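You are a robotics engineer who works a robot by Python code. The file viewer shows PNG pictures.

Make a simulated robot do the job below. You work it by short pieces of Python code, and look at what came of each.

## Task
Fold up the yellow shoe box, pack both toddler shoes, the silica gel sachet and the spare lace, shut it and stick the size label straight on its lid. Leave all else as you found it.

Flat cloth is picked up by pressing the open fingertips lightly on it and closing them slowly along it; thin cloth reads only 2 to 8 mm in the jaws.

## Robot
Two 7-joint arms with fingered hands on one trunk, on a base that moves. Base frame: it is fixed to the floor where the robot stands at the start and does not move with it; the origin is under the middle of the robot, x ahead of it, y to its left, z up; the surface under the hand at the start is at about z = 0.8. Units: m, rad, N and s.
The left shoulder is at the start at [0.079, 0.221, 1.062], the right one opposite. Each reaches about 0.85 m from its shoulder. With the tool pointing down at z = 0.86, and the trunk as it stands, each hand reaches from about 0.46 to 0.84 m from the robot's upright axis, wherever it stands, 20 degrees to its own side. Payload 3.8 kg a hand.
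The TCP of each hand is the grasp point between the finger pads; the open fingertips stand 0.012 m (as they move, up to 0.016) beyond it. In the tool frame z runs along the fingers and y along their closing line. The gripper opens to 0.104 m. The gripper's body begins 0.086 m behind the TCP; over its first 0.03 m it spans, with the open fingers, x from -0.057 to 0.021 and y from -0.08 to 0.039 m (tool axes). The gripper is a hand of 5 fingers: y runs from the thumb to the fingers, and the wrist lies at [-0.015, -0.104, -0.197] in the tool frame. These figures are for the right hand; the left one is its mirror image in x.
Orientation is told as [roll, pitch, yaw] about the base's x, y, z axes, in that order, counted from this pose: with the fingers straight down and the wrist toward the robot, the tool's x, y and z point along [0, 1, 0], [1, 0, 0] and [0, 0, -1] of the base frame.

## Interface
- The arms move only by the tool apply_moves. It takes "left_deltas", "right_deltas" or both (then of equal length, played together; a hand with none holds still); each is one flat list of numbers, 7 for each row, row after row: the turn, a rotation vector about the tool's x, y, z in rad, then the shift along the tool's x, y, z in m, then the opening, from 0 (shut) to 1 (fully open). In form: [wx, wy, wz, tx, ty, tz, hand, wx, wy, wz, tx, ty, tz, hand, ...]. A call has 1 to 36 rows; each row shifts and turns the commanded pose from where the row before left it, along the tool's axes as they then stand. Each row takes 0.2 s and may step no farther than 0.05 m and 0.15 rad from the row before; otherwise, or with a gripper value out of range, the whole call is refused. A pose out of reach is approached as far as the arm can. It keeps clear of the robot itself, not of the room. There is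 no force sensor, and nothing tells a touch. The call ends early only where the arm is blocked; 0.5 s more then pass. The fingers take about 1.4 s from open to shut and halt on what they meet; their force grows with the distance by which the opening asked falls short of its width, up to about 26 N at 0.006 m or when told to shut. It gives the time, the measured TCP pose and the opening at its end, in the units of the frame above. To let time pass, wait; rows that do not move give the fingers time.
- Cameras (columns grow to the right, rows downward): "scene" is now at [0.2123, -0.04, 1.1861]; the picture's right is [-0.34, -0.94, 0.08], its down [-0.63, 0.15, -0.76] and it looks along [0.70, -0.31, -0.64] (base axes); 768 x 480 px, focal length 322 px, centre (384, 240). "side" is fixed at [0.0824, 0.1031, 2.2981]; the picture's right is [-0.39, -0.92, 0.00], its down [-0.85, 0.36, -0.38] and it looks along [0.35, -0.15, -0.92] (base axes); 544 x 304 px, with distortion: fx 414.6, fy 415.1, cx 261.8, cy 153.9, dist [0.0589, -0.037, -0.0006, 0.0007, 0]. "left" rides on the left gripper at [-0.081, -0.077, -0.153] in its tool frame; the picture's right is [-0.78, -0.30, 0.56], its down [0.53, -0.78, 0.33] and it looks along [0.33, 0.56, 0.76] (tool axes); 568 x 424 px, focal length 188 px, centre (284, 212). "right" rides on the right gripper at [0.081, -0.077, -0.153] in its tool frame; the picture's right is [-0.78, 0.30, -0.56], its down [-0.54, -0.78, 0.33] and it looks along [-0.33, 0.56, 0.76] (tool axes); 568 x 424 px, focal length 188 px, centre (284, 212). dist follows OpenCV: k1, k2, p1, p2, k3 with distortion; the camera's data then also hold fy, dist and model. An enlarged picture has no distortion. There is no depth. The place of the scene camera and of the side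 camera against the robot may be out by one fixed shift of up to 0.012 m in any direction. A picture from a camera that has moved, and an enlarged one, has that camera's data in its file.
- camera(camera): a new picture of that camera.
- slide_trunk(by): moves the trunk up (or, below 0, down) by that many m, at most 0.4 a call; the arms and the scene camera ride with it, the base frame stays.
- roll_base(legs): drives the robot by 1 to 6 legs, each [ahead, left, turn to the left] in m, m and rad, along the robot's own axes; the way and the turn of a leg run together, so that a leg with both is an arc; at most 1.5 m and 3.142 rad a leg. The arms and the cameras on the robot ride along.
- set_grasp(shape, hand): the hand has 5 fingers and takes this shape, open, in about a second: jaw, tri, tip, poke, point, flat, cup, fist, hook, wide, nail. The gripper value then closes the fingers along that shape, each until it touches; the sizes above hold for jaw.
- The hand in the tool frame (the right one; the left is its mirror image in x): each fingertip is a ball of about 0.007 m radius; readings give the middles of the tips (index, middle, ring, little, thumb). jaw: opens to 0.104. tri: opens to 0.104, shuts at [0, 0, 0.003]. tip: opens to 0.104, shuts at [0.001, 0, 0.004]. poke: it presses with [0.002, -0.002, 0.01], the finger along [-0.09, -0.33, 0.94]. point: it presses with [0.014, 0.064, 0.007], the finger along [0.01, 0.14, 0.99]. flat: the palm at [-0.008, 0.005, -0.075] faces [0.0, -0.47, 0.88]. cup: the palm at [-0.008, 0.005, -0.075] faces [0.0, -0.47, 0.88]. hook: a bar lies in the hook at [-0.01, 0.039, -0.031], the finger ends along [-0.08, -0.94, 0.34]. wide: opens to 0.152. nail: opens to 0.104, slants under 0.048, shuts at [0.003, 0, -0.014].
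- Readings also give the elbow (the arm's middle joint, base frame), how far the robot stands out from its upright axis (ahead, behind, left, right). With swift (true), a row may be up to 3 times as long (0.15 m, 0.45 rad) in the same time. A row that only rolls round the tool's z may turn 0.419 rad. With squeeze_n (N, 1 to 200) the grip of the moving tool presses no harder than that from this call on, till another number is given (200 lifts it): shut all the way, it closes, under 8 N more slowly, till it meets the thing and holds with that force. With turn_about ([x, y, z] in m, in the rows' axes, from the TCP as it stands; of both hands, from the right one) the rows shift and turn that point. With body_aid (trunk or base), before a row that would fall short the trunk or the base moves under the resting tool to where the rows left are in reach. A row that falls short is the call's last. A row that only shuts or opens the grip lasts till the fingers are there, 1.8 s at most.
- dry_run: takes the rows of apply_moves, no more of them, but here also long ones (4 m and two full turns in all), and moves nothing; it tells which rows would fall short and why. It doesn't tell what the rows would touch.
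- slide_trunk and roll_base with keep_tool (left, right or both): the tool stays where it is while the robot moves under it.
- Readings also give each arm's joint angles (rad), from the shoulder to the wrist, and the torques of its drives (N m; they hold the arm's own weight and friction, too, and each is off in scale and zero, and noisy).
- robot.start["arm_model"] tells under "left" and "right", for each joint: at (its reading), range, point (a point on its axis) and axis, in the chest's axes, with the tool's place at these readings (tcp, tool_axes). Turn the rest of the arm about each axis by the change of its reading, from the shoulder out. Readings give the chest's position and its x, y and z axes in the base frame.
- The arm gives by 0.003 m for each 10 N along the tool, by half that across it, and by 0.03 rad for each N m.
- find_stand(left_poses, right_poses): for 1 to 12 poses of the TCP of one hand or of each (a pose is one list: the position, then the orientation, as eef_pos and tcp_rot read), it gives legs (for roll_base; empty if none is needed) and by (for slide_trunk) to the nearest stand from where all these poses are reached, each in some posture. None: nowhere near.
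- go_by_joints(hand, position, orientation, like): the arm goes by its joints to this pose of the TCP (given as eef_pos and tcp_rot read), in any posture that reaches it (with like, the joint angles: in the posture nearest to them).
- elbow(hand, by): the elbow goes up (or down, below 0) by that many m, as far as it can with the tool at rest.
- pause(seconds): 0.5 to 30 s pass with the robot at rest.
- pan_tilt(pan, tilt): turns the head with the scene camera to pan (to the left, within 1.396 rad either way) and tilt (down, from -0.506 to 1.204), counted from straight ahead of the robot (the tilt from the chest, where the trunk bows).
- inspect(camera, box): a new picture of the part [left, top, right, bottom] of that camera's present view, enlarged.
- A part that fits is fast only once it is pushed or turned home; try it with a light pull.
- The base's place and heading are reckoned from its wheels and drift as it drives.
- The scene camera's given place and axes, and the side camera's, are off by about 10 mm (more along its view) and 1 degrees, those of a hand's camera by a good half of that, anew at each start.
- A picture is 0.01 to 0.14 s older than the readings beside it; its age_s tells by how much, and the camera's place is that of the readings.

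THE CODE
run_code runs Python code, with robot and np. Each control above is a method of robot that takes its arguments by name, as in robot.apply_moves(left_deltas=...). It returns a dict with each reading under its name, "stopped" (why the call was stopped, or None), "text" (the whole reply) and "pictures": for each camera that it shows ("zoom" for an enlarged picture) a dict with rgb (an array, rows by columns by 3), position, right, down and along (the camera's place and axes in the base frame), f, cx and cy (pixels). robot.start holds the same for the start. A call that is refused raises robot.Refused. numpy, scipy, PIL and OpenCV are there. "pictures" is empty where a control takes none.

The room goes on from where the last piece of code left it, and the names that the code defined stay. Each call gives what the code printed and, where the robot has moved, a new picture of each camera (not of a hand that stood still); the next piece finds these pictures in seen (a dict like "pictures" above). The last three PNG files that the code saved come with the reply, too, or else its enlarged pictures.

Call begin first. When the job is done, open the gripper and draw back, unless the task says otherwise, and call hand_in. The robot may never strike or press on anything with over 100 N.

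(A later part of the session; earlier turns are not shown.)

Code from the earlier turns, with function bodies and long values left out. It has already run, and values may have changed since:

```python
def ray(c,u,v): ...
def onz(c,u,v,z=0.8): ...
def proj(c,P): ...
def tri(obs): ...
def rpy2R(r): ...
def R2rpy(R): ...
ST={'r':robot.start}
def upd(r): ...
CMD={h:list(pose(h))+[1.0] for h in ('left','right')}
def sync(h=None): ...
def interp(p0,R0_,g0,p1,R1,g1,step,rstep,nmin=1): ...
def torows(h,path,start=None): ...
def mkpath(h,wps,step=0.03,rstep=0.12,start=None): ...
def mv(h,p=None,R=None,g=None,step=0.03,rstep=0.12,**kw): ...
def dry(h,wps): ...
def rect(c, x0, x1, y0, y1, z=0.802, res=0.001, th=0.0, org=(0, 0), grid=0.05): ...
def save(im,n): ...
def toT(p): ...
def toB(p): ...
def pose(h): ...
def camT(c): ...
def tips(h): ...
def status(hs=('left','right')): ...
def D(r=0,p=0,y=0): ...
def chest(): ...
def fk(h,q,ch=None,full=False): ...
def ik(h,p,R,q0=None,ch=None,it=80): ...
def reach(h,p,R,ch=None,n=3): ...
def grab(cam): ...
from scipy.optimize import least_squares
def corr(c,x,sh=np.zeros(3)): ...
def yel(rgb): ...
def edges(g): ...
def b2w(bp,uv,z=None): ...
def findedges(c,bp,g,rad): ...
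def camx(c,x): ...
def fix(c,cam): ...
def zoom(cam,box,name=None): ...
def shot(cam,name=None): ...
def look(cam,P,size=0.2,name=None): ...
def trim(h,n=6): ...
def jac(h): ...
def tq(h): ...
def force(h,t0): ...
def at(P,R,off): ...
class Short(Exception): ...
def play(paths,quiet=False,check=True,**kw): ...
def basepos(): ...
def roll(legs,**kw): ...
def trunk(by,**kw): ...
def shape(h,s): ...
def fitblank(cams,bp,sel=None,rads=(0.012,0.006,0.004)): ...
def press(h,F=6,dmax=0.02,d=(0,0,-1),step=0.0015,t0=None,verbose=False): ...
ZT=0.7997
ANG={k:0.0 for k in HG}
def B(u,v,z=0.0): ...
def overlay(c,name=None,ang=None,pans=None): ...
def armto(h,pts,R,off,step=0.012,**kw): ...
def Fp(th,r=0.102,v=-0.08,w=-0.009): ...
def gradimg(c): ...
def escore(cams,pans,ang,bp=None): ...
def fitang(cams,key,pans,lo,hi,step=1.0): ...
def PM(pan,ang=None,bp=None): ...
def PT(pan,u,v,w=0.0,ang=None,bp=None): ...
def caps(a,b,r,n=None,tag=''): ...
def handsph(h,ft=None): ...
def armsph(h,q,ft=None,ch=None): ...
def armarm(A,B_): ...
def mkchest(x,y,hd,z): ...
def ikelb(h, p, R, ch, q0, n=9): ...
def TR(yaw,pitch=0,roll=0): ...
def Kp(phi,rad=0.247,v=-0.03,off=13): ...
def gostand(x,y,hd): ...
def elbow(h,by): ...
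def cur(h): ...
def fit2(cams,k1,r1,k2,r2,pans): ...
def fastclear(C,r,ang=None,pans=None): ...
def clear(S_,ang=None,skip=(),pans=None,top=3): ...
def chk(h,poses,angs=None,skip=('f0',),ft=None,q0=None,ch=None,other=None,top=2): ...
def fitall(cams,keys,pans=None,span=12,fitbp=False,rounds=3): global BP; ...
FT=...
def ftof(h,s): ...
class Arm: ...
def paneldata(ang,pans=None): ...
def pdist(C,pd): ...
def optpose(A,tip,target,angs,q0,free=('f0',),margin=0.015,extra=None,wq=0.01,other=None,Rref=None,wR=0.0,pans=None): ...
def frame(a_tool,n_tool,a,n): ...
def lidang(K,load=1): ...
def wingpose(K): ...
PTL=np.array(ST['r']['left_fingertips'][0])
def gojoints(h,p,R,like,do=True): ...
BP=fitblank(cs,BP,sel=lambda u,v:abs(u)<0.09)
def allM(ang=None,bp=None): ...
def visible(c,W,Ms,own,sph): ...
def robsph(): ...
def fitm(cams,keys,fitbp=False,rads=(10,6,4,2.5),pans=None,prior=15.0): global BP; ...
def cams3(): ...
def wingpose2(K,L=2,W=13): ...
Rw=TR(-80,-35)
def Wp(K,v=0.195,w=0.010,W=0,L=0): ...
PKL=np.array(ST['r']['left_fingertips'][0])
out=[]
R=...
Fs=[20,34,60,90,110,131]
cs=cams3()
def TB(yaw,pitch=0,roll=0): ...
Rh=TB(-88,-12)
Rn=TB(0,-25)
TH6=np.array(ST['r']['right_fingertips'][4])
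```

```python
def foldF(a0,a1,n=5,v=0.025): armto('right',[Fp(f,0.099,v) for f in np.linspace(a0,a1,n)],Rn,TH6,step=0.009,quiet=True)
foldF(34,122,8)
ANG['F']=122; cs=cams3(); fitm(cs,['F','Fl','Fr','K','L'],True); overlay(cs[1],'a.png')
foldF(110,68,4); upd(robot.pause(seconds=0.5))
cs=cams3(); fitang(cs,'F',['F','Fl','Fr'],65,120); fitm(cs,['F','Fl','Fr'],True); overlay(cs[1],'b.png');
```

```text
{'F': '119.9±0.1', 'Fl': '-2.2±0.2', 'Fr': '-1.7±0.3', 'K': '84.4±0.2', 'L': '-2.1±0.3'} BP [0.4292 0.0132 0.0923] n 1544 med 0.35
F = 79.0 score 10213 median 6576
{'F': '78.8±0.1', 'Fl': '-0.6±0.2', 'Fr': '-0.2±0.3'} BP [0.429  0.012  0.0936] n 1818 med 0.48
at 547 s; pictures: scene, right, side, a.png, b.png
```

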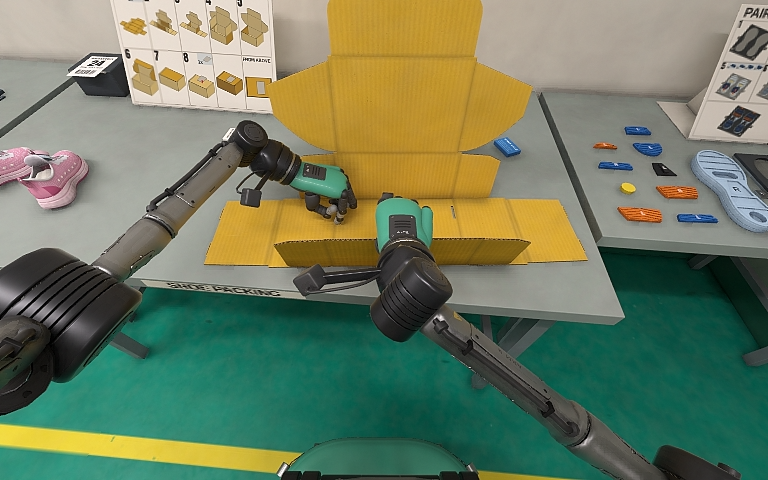

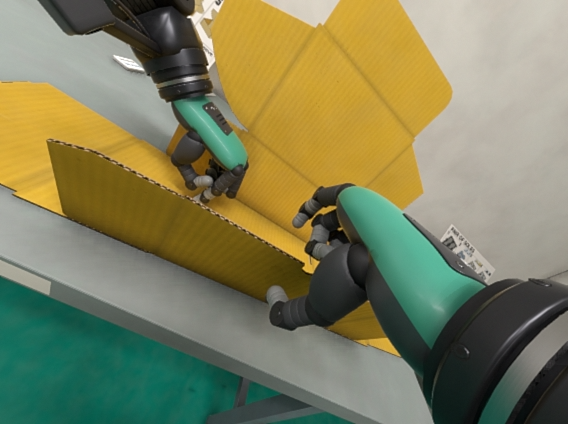

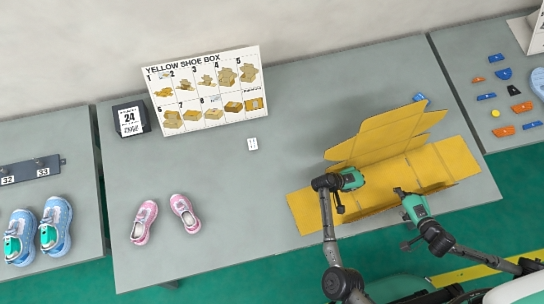

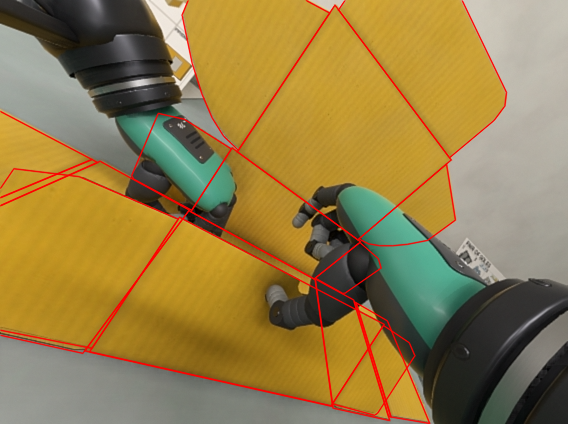

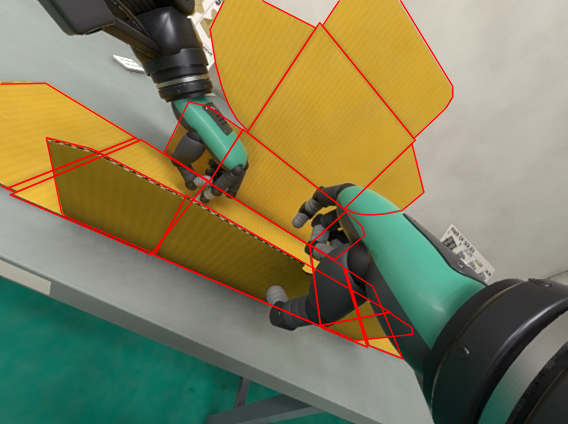

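```python
foldF(80,129,5); upd(robot.pause(seconds=2.0))
cs0=cams3()
foldF(115,72,4); upd(robot.pause(seconds=0.5))
cs=cams3()
ANG['F']=126; fitm(cs0,['F','Fl','Fr'],True)
fitang(cs,'F',['F','Fl','Fr'],65,120); fitm(cs,['F','Fl','Fr'],True); overlay(cs[1],'b.png');
```

```text
{'F': '126.0±0.2', 'Fl': '-2.4±0.3', 'Fr': '-1.3±0.4'} BP [0.4335 0.0091 0.1172] n 1650 med 0.5
F = 94.0 score 10064 median 7163
{'F': '93.3±0.1', 'Fl': '-0.4±0.2', 'Fr': '-0.0±0.4'} BP [0.4337 0.0088 0.119 ] n 1753 med 0.49
at 556 s; pictures: scene, right, side, b.png
```

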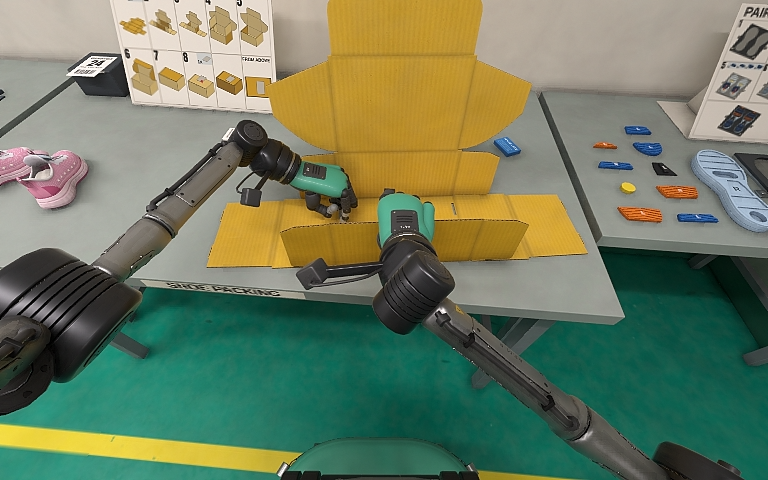

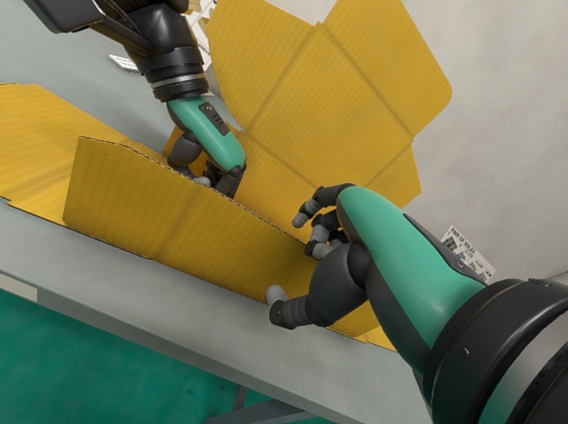

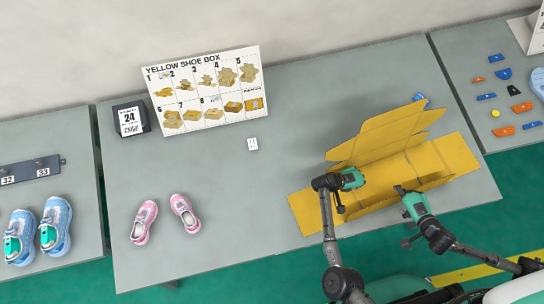

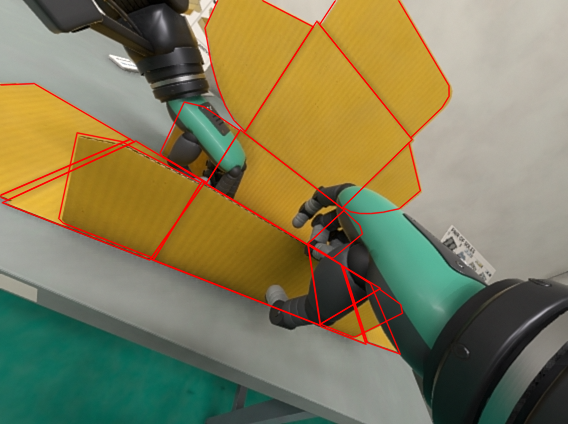

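```python
mv('right',CMD['right'][0]+[0,0,0.06],step=0.015,quiet=True)
mv('right',[0.36,-0.27,0.98],TR(10,-15),quiet=True)
mv('left',CMD['left'][0]+[0,0.005,0.03],step=0.008,quiet=True)
armto('left',[B(0.0,0.28,0.12)],TB(-70,-12),PKL,quiet=True,step=0.025)
mv('left',[0.36,0.31,0.98],TR(-10,-15),quiet=True)
shape('right','poke'); PKR=np.array(ST['r']['right_fingertips'][0])
gostand(-0.07,0.0,0)
cs=cams3(); fitm(cs,['F','K','L'],True)
Rr=TR(0,-15)
def both(pl,pr,Rl,Rr,offl,offr,n=None,step=0.02,**kw):
    P={}
    for h,pp,R,off in (('left',pl,Rl,offl),('right',pr,Rr,offr)):
        P[h]=[]; 
    sl,sr=CMD['left'],CMD['right']
    for i,(a,b) in enumerate(zip(pl,pr)):
        Ql=Rl[i] if isinstance(Rl,list) else Rl; Qr=Rr[i] if isinstance(Rr,list) else Rr
        wl=(at(a,Ql,offl),Ql,sl[2]); wr=(at(b,Qr,offr),Qr,sr[2])
        m=max(len(interp(*sl,*wl,step,0.12)),len(interp(*sr,*wr,step,0.12)))
        P['left']+=interp(*sl,*wl,step,0.12,m); P['right']+=interp(*sr,*wr,step,0.12,m); sl,sr=wl,wr
    return play(P,**kw)
both([B(0.10,0.31,0.10),B(0.10,0.31,0.035)],[B(0.10,-0.31,0.10),B(0.10,-0.31,0.035)],Rr,Rr,PKL,PKR)
print(clear(cur('left')),clear(cur('right')))
both([B(0.10,0.31,0.013)],[B(0.10,-0.31,0.013)],Rr,Rr,PKL,PKR,step=0.008)
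t0r=press('right',2.0,dmax=0.012,step=0.001); t0l=press('left',2.0,dmax=0.012,step=0.001)
print(tips('left')[0],tips('right')[0])
```

```text
base [-0.0695  0.0013 -0.0029] None
{'F': '93.0±0.1', 'K': '85.0±0.1', 'L': '-1.5±0.3'} BP [0.4331 0.0112 0.1215] n 2087 med 0.46
left p [0.4937 0.3342 0.8385] rpy deg [ -0.2 -14.8  -0.3] gap 0.0 err mm [-0.4  1.7  0.8] rerr 0.008 q [ 0.25  0.85 -0.35  1.72  0.47 -0.74  0.51]
right p [ 0.5688 -0.2879  0.8369] rpy deg [  0.2 -14.8  -0.2] gap 0.0 err mm [ 0.1 -1.2 -0.9] rerr 0.005 q [ 0.51  0.57 -0.39  1.43  0.39 -0.79  0.35]
[('f0/table', 28), ('f0/Il', 30), ('th0/Il', 56)] [('f0/table', 27), ('f0/Ir', 29), ('th0/Ir', 56)]
left p [0.4939 0.3329 0.8162] rpy deg [ -0.2 -14.7  -0.3] gap 0.0 err mm [-0.2  0.4  0.5] rerr 0.009 q [ 0.24  0.82 -0.36  1.67  0.44 -0.69  0.5 ]
right p [ 0.5683 -0.2862  0.8148] rpy deg [  0.2 -14.8  -0.2] gap 0.0 err mm [-0.5  0.5 -1. ] rerr 0.005 q [ 0.5   0.55 -0.4   1.38  0.37 -0.74  0.35]
press right s 0.001 p [ 0.5676 -0.2872  0.8147] err [-1.1 -0.5 -0.1] f [-3.4 -0.3  2.4]
press left s 0.009 p [0.4924 0.3321 0.8104] err [-1.8 -0.4  3.7] f [ 0.1 -0.   2.3]
[0.4947 0.3301 0.808 ] [ 0.5684 -0.2848  0.8116]
at 580 s; pictures: scene, right, left, side
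```

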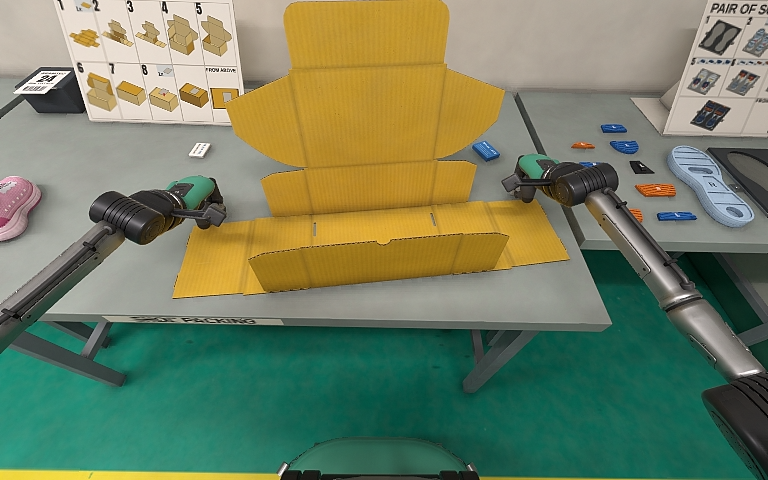

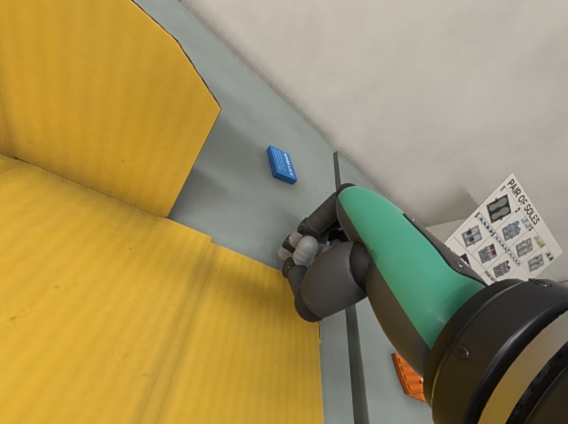

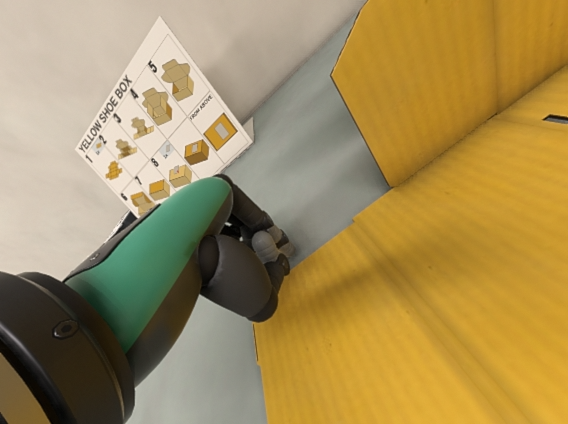

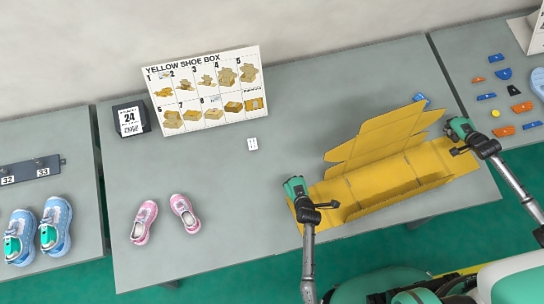

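```python
t0r=press('right',2.0,dmax=0.009,step=0.001,verbose=True); print(tips('right')[0])
pl=CMD['left'][0].copy(); pr=CMD['right'][0].copy(); tl=tips('left')[0]; tr=tips('right')[0]
Z3=np.zeros(3)
both([pl+[-0.008,0,0],pl+[0.432-tl[0],-0.012,0]],[pr+[tl[0]-0.008-tr[0],-0.008,0],pr+[0.432-tr[0],-0.012,0]],Rr,Rr,Z3,Z3,step=0.005)
print(tips('left')[0],tips('right')[0])
BP=np.array([0.3445,0.012,0.0,BP[3]]); cs=cams3(); fitm(cs,['F','K','L'],True,rads=(20,12,6,4,2.5)); overlay(cs[0],'a.png');
```

```text
0.001 [-1.   0.2  0.1] [-0.1  0.1 -0.1]
0.002 [-2.6 -0.4 -0.3] [-0.4  0.   0.1]
0.003 [-1.6  0.8  1. ] [-0.5 -0.1  0.3]
0.004 [-0.6  0.2  0.1] [ 0.2 -0.  -0.1]
0.005 [-0.7 -0.4 -0.8] [ 1.2 -0.1 -0.6]
0.006 [-1.6  0.5  0.3] [ 0.8 -0.3  1.2]
0.007 [-1.4 -0.7  1.5] [-0.2 -0.1  4. ]
press right s 0.007 p [ 0.5674 -0.2875  0.8093] err [-1.4 -0.7  1.5] f [-0.2 -0.1  4. ]
[ 0.5693 -0.2859  0.807 ]
left p [0.4304 0.3206 0.8081] rpy deg [ -0.4 -15.2   0.1] gap 0.0 err mm [-1.7  0.1  1.4] rerr 0.007 q [-0.03  0.88 -0.25  1.89  0.29 -0.69  0.66]
right p [ 0.431  -0.3004  0.81  ] rpy deg [  0.2 -14.9  -0.2] gap 0.0 err mm [-0.4 -1.7  2.2] rerr 0.004 q [-0.04  0.76 -0.19  1.91  0.28 -0.75  0.56]
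[0.4311 0.3185 0.8046] [ 0.4355 -0.2983  0.8073]
{'F': '91.9±0.1', 'K': '88.8±0.2', 'L': '-1.9±0.3'} BP [0.344  0.0118 0.0023] n 1299 med 0.46
at 590 s; pictures: scene, right, left, side, a.png
```

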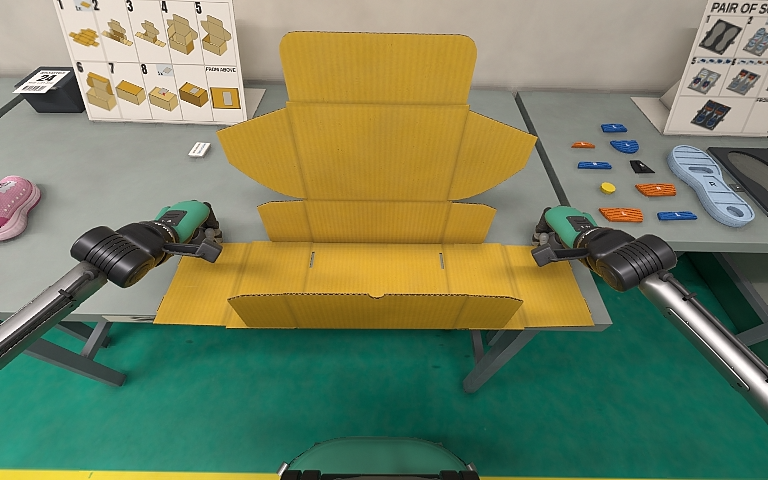

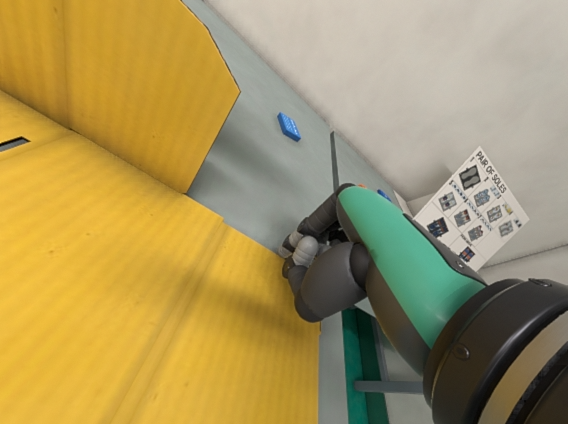

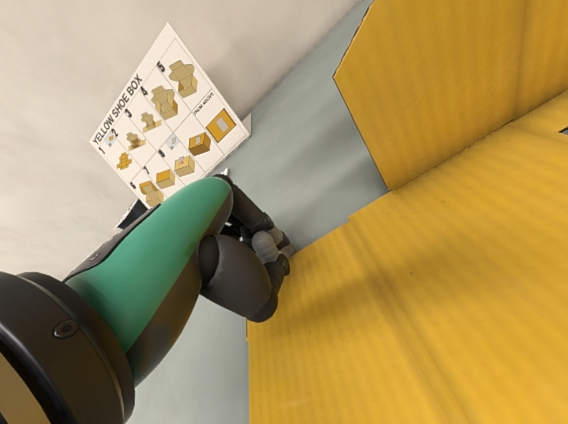

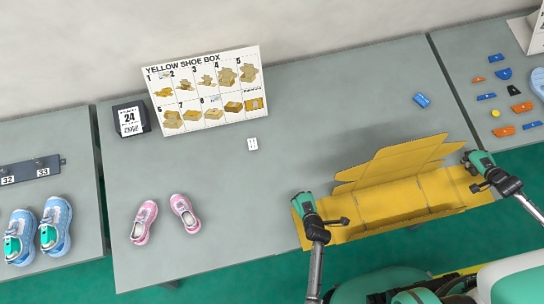

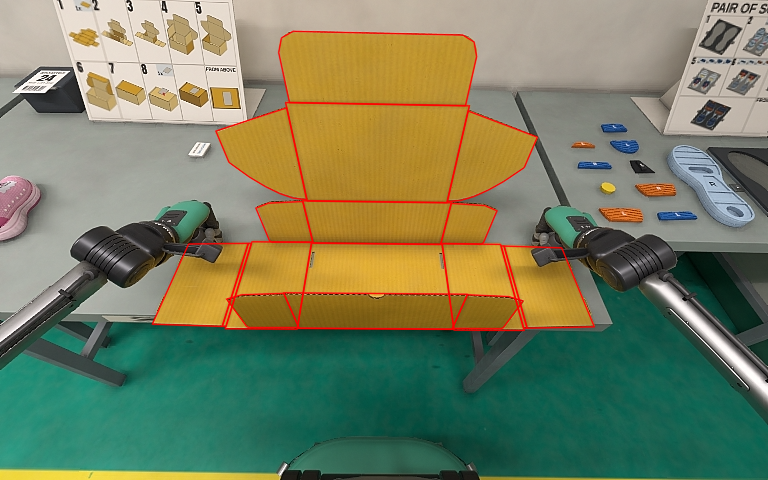

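```python
both([CMD['left'][0]+[0.006,0,0.01],CMD['left'][0]+[0,0.03,0.12]],[CMD['right'][0]+[0.006,0,0.01],CMD['right'][0]+[0,0,0.14]],Rr,Rr,Z3,Z3,quiet=True)
shape('right','jaw'); shape('left','point'); PTL=np.array(ST['r']['left_fingertips'][0])
FT['point']=np.array(ST['r']['left_fingertips'])*[-1,1,1]
def earP(k,e,r=0.064,z=0.035,w=-0.0088):
    su=1 if k[0]=='K' else -1; sv=1 if k[1]=='l' else -1
    return PT(k,su*(0.0865+z),sv*(0.125+r),w,{k:e})
def earpose(k,e,yw,pi,ro=0,**kw):
    s=1 if k[1]=='l' else -1; R=TB(-s*yw,pi,s*ro); h='left' if s>0 else 'right'
    return at(earP(k,e,**kw),R,ftof(h,'point')[0]),R
KE=[(0,105,-22),(25,100,-20),(50,92,-17),(75,85,-14),(100,76,-12),(126,66,-12)]
for st in [(-0.07,0,0,1.217),(-0.04,0,0,1.19)]:
    print(st); ch=mkchest(*st)
    chk('left',[earpose('Kl',*k) for k in KE],[{'Kl':k[0]} for k in KE],skip=(),ft=ftof('left','point'),ch=ch,top=3)
    chk('right',[(B(-0.005,-0.04,0.012),TB(88,0))],ft=FT['jaw'],skip=('f0','f1','f2','th'),ch=ch,top=3)
```

```text
(-0.07, 0, 0, 1.217)
0 e22 [ 1.21  0.33 -0.72  0.06  1.68 -1.79 -2.21] [('f0/Kl', -8), ('th/Kl', 5), ('f1/Kl', 21)] 
1 e16 [ 1.18  0.35 -0.7   0.06  1.7  -1.76 -2.18] [('f0/Kl', 11), ('f0/Sl', 22), ('f0/table', 24)] 
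2 e61 [ 1.15  0.35 -0.71  0.06  1.73 -1.72 -2.11] [('f0/Sl', 10), ('f0/table', 12), ('th/Sl', 27)] 
3 e101 [ 1.14  0.33 -0.74  0.06  1.76 -1.66 -2.02] [('f0/Sl', -1), ('f0/table', 0), ('f3/table', 14)] 
4 e136 [ 1.12  0.29 -0.77  0.06  1.82 -1.56 -1.9 ] [('f0/table', -13), ('f3/table', -1), ('f2/table', 1)] 
5 e162 [ 1.11  0.25 -0.81  0.06  1.89 -1.44 -1.79] [('f0/table', -26), ('f3/table', -16), ('f2/table', -13)] 
0 e0 [ 0.64  0.58 -0.91  1.73  1.23 -1.16 -0.78] [('f3/base', 21), ('f3/table', 22), ('cam/F', 25)] 
(-0.04, 0, 0, 1.19)
0 e0 [ 0.96  0.59 -0.68  0.72  1.84 -1.76 -1.9 ] [('f0/Kl', -1), ('th/Kl', 12), ('f0/Sl', 26)] 
1 e0 [ 0.74  0.76 -0.6   1.12  1.91 -1.6  -1.71] [('f0/Kl', -1), ('th/Kl', 18), ('f0/Sl', 26)] 
2 e0 [ 0.52  0.92 -0.52  1.47  1.93 -1.37 -1.53] [('f0/Kl', 0), ('th/Kl', 23), ('f0/Sl', 27)] 
3 e0 [ 0.37  1.04 -0.49  1.72  1.9  -1.16 -1.34] [('f0/Kl', 0), ('f0/Sl', 27), ('th/Kl', 28)] 
4 e0 [ 0.28  1.11 -0.5   1.91  1.78 -0.93 -1.09] [('f0/Kl', -1), ('palm/Wl', 23), ('f3/Wl', 27)] 
5 e0 [ 0.25  1.14 -0.55  2.04  1.57 -0.74 -0.77] [('f0/Kl', 0), ('palm/Wl', 21), ('f3/Wl', 23)] 
0 e0 [ 0.61  0.65 -0.88  1.94  1.18 -1.2  -0.66] [('f3/base', 21), ('f3/table', 22), ('cam/F', 25)]
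at 597 s; pictures: scene, right, left, side
```

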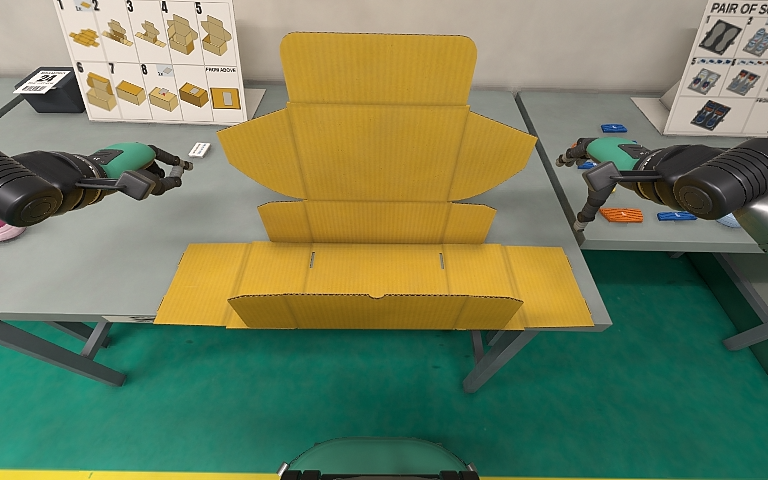

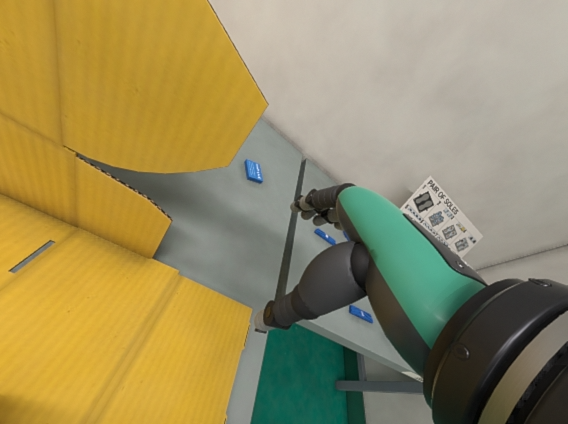

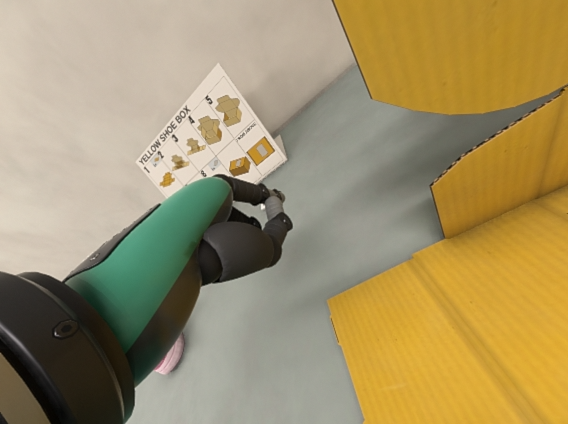

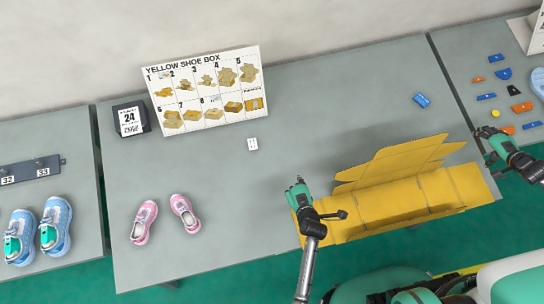

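```python
gostand(-0.035,0.0,0); trunk(-0.027)
cs=cams3(); fitm(cs,['F','K','L'],True)
Rh=TB(88,-1.5)
play({'right':mkpath('right',[(B(-0.01,-0.2,0.2),TB(50,-5)),(B(-0.005,-0.04,0.16),Rh),(B(-0.005,-0.04,0.04),Rh),(B(-0.005,-0.04,0.02),Rh,None,0.01)],step=0.025)})
t0r=press('right',1,dmax=0.002,step=0.002); t0r=press('right',12,dmax=0.02,step=0.002); print(tips('right')[:,2])
R=TB(-105,-22)
armto('left',[B(0.105,0.27,0.08),B(0.105,0.24,0.04),earP('Kl',-6)],R,PTL,step=0.02)
print(clear(cur('left')),clear(cur('right'),skip=('f0','f1','f2','th')))
```

```text
base [-0.0359  0.0009 -0.0049] None
chest [-0.0355  0.0026  1.1884] None {}
{'F': '91.5±0.1', 'K': '88.1±0.1', 'L': '-0.3±0.2'} BP [0.3446 0.0111 0.0022] n 1314 med 0.47
EXTRA {'stopped in row 19 (right hand)': 'the arm was blocked; the commanded pose is now the measured one'}
right p [ 0.339  -0.0242  0.9389] rpy deg [-2.9 -5.5 88.9] gap 0.0965 err mm [ -0.7   4.7 119.2] rerr 0.087 q [ 0.69  0.67 -0.68  2.14  1.33 -1.36 -0.54]
Traceback (most recent call last):
  File "code74", line 5, in <module>
    play({'right':mkpath('right',[(B(-0.01,-0.2,0.2),TB(50,-5)),(B(-0.005,-0.04,0.16),Rh),(B(-0.005,-0.04,0.04),Rh),(B(-0.005,-0.04,0.02),Rh,None,0.01)],step=0.025)})
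    ~~~~^^^^^^^^^^^^^^^^^^^^^^^^^^^^^^^^^^^^^^^^^^^^^^^^^^^^^^^^^^^^^^^^^^^^^^^^^^^^^^^^^^^^^^^^^^^^^^^^^^^^^^^^^^^^^^^^^^^^^^^^^^^^^^^^^^^^^^^^^^^^^^^^^^^^^^^^^^^^^^
  File "code23", line 19, in play
    raise Short(str(r['stopped'])+str(ex))
Short: stopped in row 19 (right hand): the arm was blocked; the commanded pose is now the measured one{'stopped in row 19 (right hand)': 'the arm was blocked; the commanded pose is now the measured one'}
at 607 s; pictures: scene, right, left, side
```

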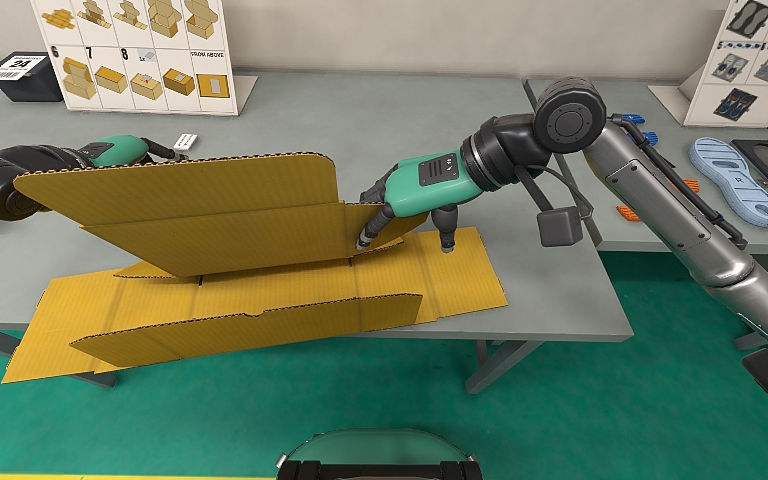

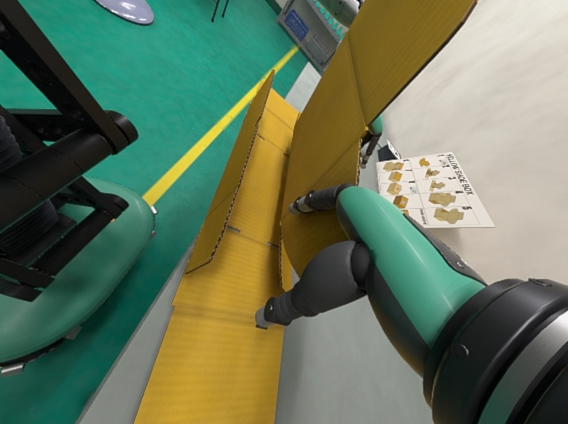

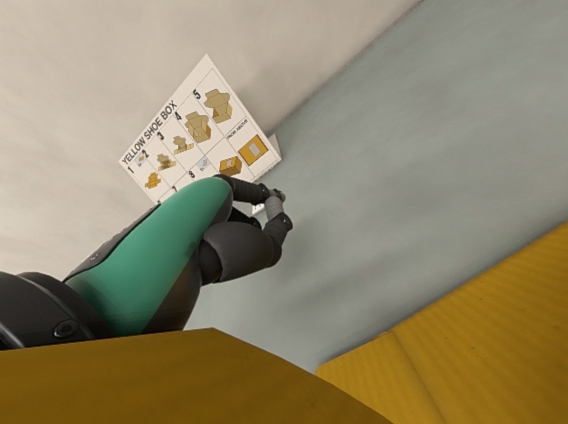

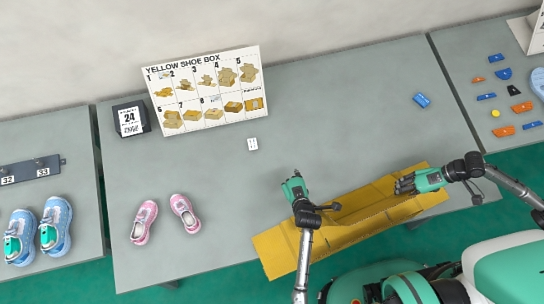

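```python
cs=cams3()
a=onz(cs[0],507,305,0.801); b=onz(cs[0],2,383,0.801); print(a,b,np.linalg.norm(a-b))
th=np.arctan2(-(b-a)[0],(b-a)[1]); m=(a+b)/2
BP=np.array([m[0]+0.081*np.cos(th),m[1]+0.081*np.sin(th),th,BP[3]]); print(BP)
fit2(cs,'K',range(90,126,3),'L',range(-10,30,4),['K','Kl','L','Wl','T'])
fitm(cs,['F','K','L','Wr','Wl','T','Kl','Kr'],True)
overlay(cs[0],'a.png');overlay(cs[1],'b.png')
for i,t in enumerate(tips('right')): print(i,(np.linalg.inv(PM('Wr'))@np.r_[t,1])[:3])
print(clear(cur('right'),top=6),clear(cur('left'),top=3))
```

```text
[ 0.3166 -0.1994  0.801 ] [0.1959 0.5149 0.801 ] 0.7244837027983764
[0.3361 0.1713 0.1673 0.8012]
K L (np.float64(6774.555523135261), 96, 18)
{'F': '91.4±0.1', 'K': '95.7±0.2', 'L': '18.5±0.3', 'Wr': '-13.3±2.8', 'Wl': '4.2±0.9', 'T': '1.2±0.4', 'Kl': '8.2±0.7', 'Kr': '-5.8±1.1'} BP [0.3358 0.1709 0.1674] n 1201 med 0.36
0 [ 0.2658 -0.1174  0.0827]
1 [ 0.2589 -0.123   0.067 ]
2 [ 0.2574 -0.1301  0.0536]
3 [ 0.2687 -0.1409  0.0356]
4 [ 0.2639 -0.2225  0.1256]
[('f3/Wr', 5), ('palm/Wr', 10), ('f3/L', 13), ('f2/Wr', 27), ('f2/L', 35), ('f1/L', 54)] [('w6/Wl', -22), ('cam/L', -21), ('w7/Wl', -16)]
at 607 s; pictures: a.png, b.png
```

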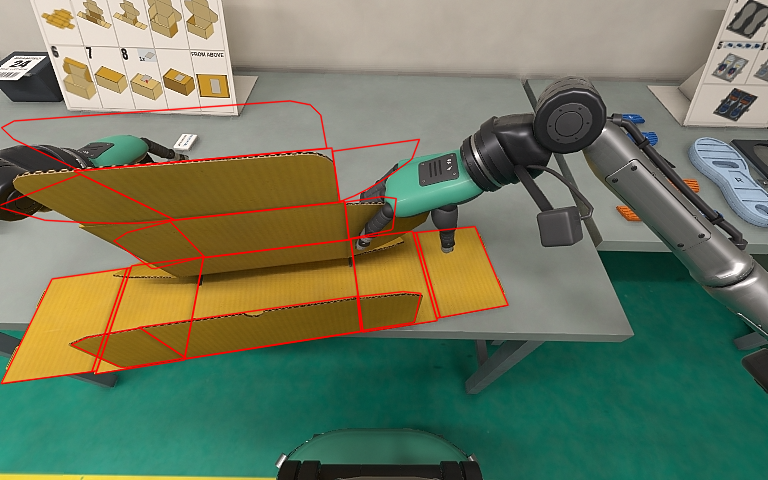

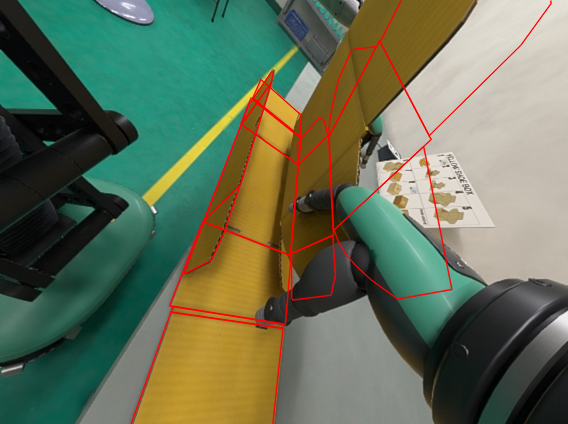

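```python
ANG.update({'Wr':0,'Wl':0,'Kl':0,'Kr':0,'T':0})
fit2(cs,'K',range(110,150,2),'L',range(-30,20,3),['K','Kl','Kr','L','Wl','Wr','T'])
fitm(cs,['F','K','L','Wr','Wl','T','Kl','Kr'],True)
overlay(cs[0],'a.png');overlay(cs[1],'b.png');overlay(cs[2],'c.png')
for i,t in enumerate(tips('right')): print(i,(np.linalg.inv(PM('Wr'))@np.r_[t,1])[:3])
print(clear(cur('right'),top=6),clear(cur('left'),top=3)); status()
```

```text
K L (np.float64(12961.18765099577), 144, -24)
{'F': '90.9±0.1', 'K': '143.9±0.1', 'L': '-24.2±0.2', 'Wr': '1.4±0.2', 'Wl': '-1.0±0.4', 'T': '3.4±0.3', 'Kl': '1.6±0.7', 'Kr': '-0.9±0.6'} BP [0.3371 0.169  0.166 ] n 1461 med 0.47
0 [ 0.2738 -0.1338 -0.0198]
1 [ 0.2653 -0.1353 -0.0357]
2 [ 0.2624 -0.1387 -0.0502]
3 [ 0.2717 -0.1446 -0.0714]
4 [ 0.2735 -0.2464 -0.005 ]
[('f0/Wr', 11), ('th/Wr', 13), ('f0/L', 17), ('th0/Wr', 26), ('f1/Wr', 27), ('f1/L', 31)] [('fore/Wl', 39), ('w6/Wl', 63), ('w7/Wl', 77)]
left p [0.4661 0.3493 0.9   ] rpy deg [ -0.9 -14.8  -0.1] gap 0.0 err mm [ 0.4  0.2 -0.2] rerr 0.014 q [-0.09  0.98  0.1   2.1   0.64 -0.91  0.48]
right p [ 0.339  -0.0242  0.9389] rpy deg [-2.9 -5.5 88.9] gap 0.0965 err mm [0. 0. 0.] rerr 0.0 q [ 0.69  0.67 -0.68  2.14  1.33 -1.36 -0.54]
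at 607 s; pictures: a.png, b.png, c.png
```

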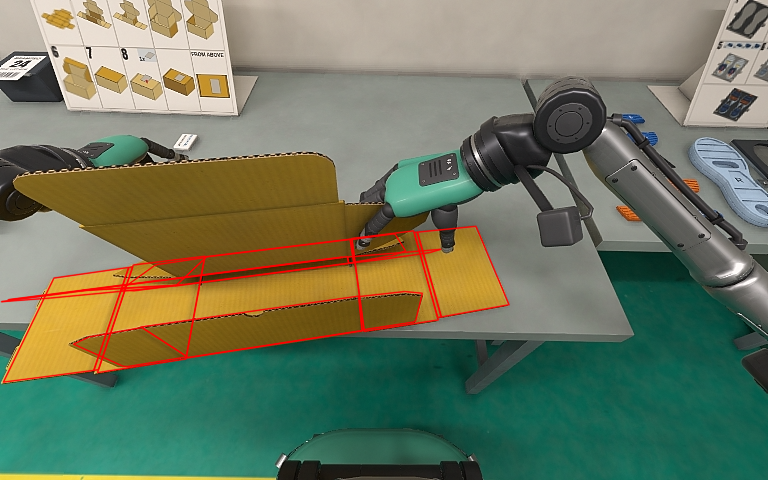

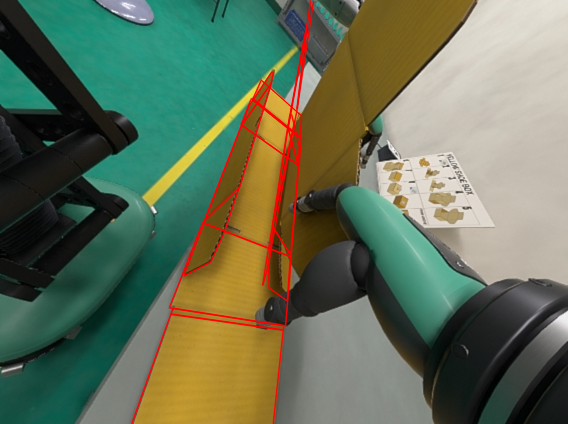

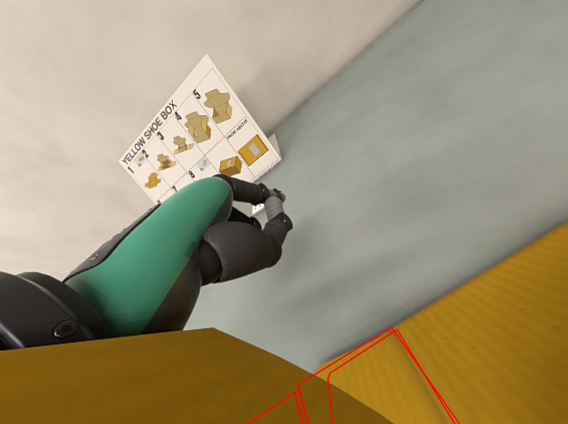

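```python
def fitpts(obs,keys):
    def res(x): 
        a=dict(zip(keys,x)); return np.concatenate([proj(c,PT(k,u,v,0,a))[0]-[px,py] for c,k,u,v,px,py in obs])
    s=least_squares(res,[ANG[k] for k in keys]); ANG.update({k:float(v) for k,v in zip(keys,s.x)}); print(dict(zip(keys,s.x.round(1))),s.fun.round(1))
ANG.update({'K':120,'L':-10,'Wr':0,'Wl':0,'Kl':0,'Kr':0,'T':0})
fitpts([(cs[0],'L',0.371,-0.1175,344,203),(cs[0],'L',0.371,0.1175,80,226),(cs[1],'L',0.371,-0.1175,364,122)],['K','L'])
fitm(cs,['F','K','L','Wr','Wl','T','Kl','Kr'],True,rads=(6,4,2.5))
overlay(cs[0],'a.png');overlay(cs[1],'b.png');overlay(cs[2],'c.png')
for i,t in enumerate(tips('right')): print(i,(np.linalg.inv(PM('Wr'))@np.r_[t,1])[:3])
print(clear(cur('right'),top=6),clear(cur('left'),top=3))
```

```text
{'K': np.float64(135.4), 'L': np.float64(-28.5)} [-3.4 -1.  -2.4  4.4  2.1  2.8]
{'F': '90.9±0.1', 'K': '138.2±0.1', 'L': '-34.1±0.2', 'Wr': '-3.7±0.3', 'Wl': '-5.5±0.8', 'T': '0.6±0.3', 'Kl': '-6.0±0.4', 'Kr': '-6.2±0.3'} BP [0.3371 0.1696 0.1664] n 1522 med 0.43
0 [ 0.2696 -0.1343  0.011 ]
1 [ 0.2656 -0.1373 -0.0064]
2 [ 0.2668 -0.142  -0.0207]
3 [ 0.2813 -0.1495 -0.0381]
4 [ 0.2646 -0.2451  0.0351]
[('f0/Wr', -7), ('f1/Wr', -2), ('palm/Wr', 0), ('f0/L', 11), ('f1/L', 12), ('f2/L', 23)] [('w6/Wl', 14), ('fore/Wl', 18), ('cam/L', 27)]
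at 607 s; pictures: a.png, b.png, c.png
```

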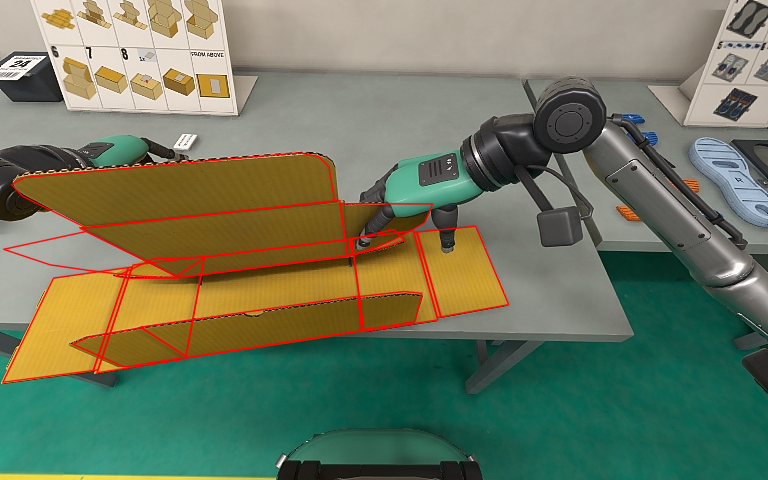

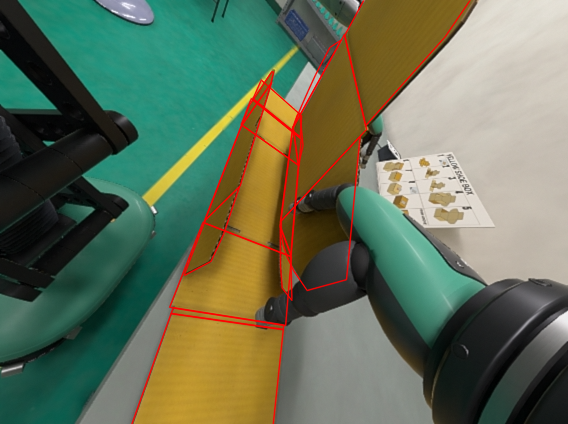

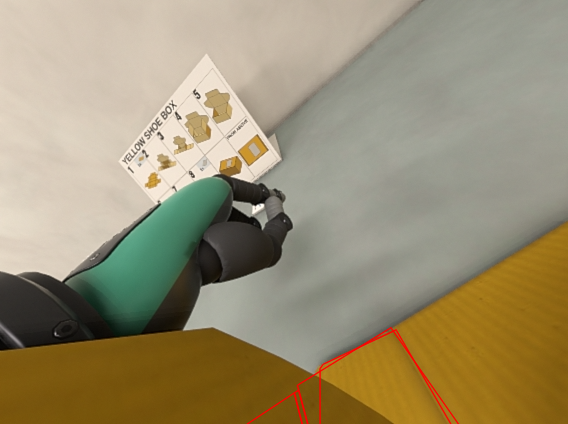

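```python
A_=np.arange(-150,151,3); S_=[escore([cs[2]],['Wl'],{'Wl':a}) for a in A_]; print([(int(A_[i]),int(S_[i])) for i in np.argsort(S_)[::-1][:5]])
for a in (-120,-100,-80,-60,-40): print(a,proj(cs[2],[PT('Wl',0.275,0.223,0,{'Wl':a}),PT('Wl',0.327,0.223,0,{'Wl':a})]).round(),clear(cur('left'),{'Wl':a},top=2))
zoom('side',[240,140,400,230+40],'a.png'); zoom('scene',[0,110,240,290],'b.png');
```

```text
[(-66, 361), (-93, 105), (-90, 88), (-78, 80), (-69, 70)]
-120 [[ 471.  168.]
 [ 709. -351.]] [('cam/Wl', -9), ('cam/L', 27)]
-100 [[340. 217.]
 [227.  76.]] [('cam/Wl', -17), ('cam/L', 27)]
-80 [[263. 279.]
 [ 75. 247.]] [('cam/Wl', 5), ('th0/Wl', 16)]
-60 [[208. 361.]
 [-61. 438.]] [('wrist/Wl', -14), ('w7/Wl', -12)]
-40 [[ 163.  487.]
 [-308.  838.]] [('w7/Wl', -13), ('wrist/Wl', -13)]
at 607 s; pictures: a.png, b.png
```

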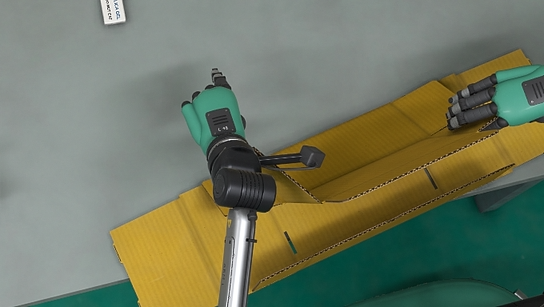

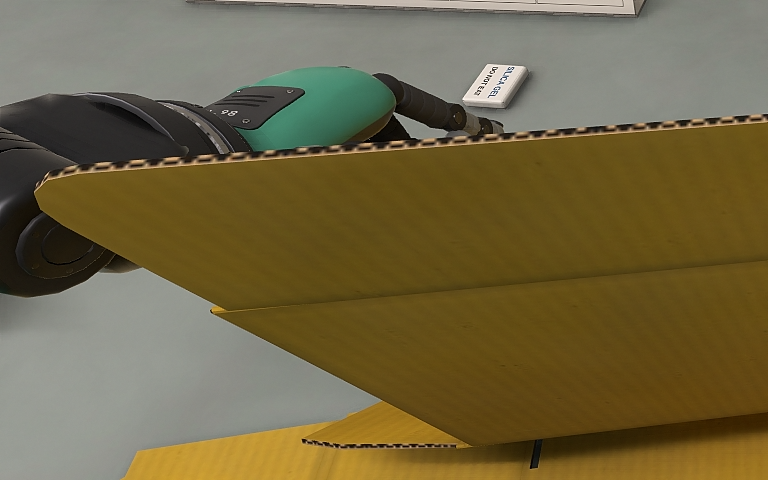

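```python
ANG['Wl']=-66
_play=play
def pathclear(h,path,skip=(),pans=None,ang=None):
    q=np.array(ST['r'][h+'_joint angles']); A=Arm(h,ST['r'][h+'_fingertips']); pd=paneldata(ang,pans); m=~np.isin(A.tags,skip); worst=(9,None,None); out=[]
    for i,(p,R,g) in enumerate(path):
        q,e=ik(h,p,R,q,it=25); P,Q,C=A.sph(q); C[:len(A.hp)]=p+A.hp@R.T
        d=(np.minimum(pdist(C,pd),np.where(C[:,0]>0.276-A.r,C[:,2]-ZT+0.004,9))-A.r); d[~m]=9; k=d.argmin(); out.append(int(d[k]*1000))
        if d[k]<worst[0]: worst=(d[k],A.tags[k],i)
    return worst,out
def play(paths,safe=0.008,skip=(),**kw):
    if safe is not None:
        for h,v in paths.items():
            w,out=pathclear(h,v,skip)
            if w[0]<safe: raise Short('clearance %s %s row %d: %s'%(h,w[1],w[2],out))
    return _play(paths,**kw)
p0=CMD['left'][0].copy()
path=mkpath('left',[(p0+[0.015,0.02,0.06],),(p0+[0.03,0.06,0.12],),(p0+[0.03,0.2,0.16],)],step=0.012)
print(pathclear('left',path,pans=['L','T','K','Kl']))
play({'left':path},safe=None)
cs=cams3(); fitang(cs,'Wl',['Wl'],-70,10); fitm(cs,['K','L','Wl','Wr','T'],True,rads=(6,4,2.5)); overlay(cs[0],'a.png');
```

```text
((np.float64(0.032313410987788435), np.str_('cam'), 0), [32, 37, 43, 48, 54, 59, 64, 69, 75, 81, 88, 95, 102, 108, 115, 122, 130, 138, 147, 155, 164, 173, 183, 192, 199, 199])
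left p [0.4976 0.5497 1.0576] rpy deg [ -0.6 -15.   -0.1] gap 0.0 err mm [ 1.9  0.5 -2.6] rerr 0.01 q [ 0.23  1.26  0.28  1.55  1.34 -1.06 -0.12]
Wl = -5.0 score 1043 median 354
{'K': '137.1±0.1', 'L': '-33.5±0.2', 'Wl': '-12.8±1.3', 'Wr': '-2.6±0.3', 'T': '0.3±0.3'} BP [0.3301 0.1674 0.2068] n 1444 med 0.43
at 614 s; pictures: scene, left, side, a.png
```

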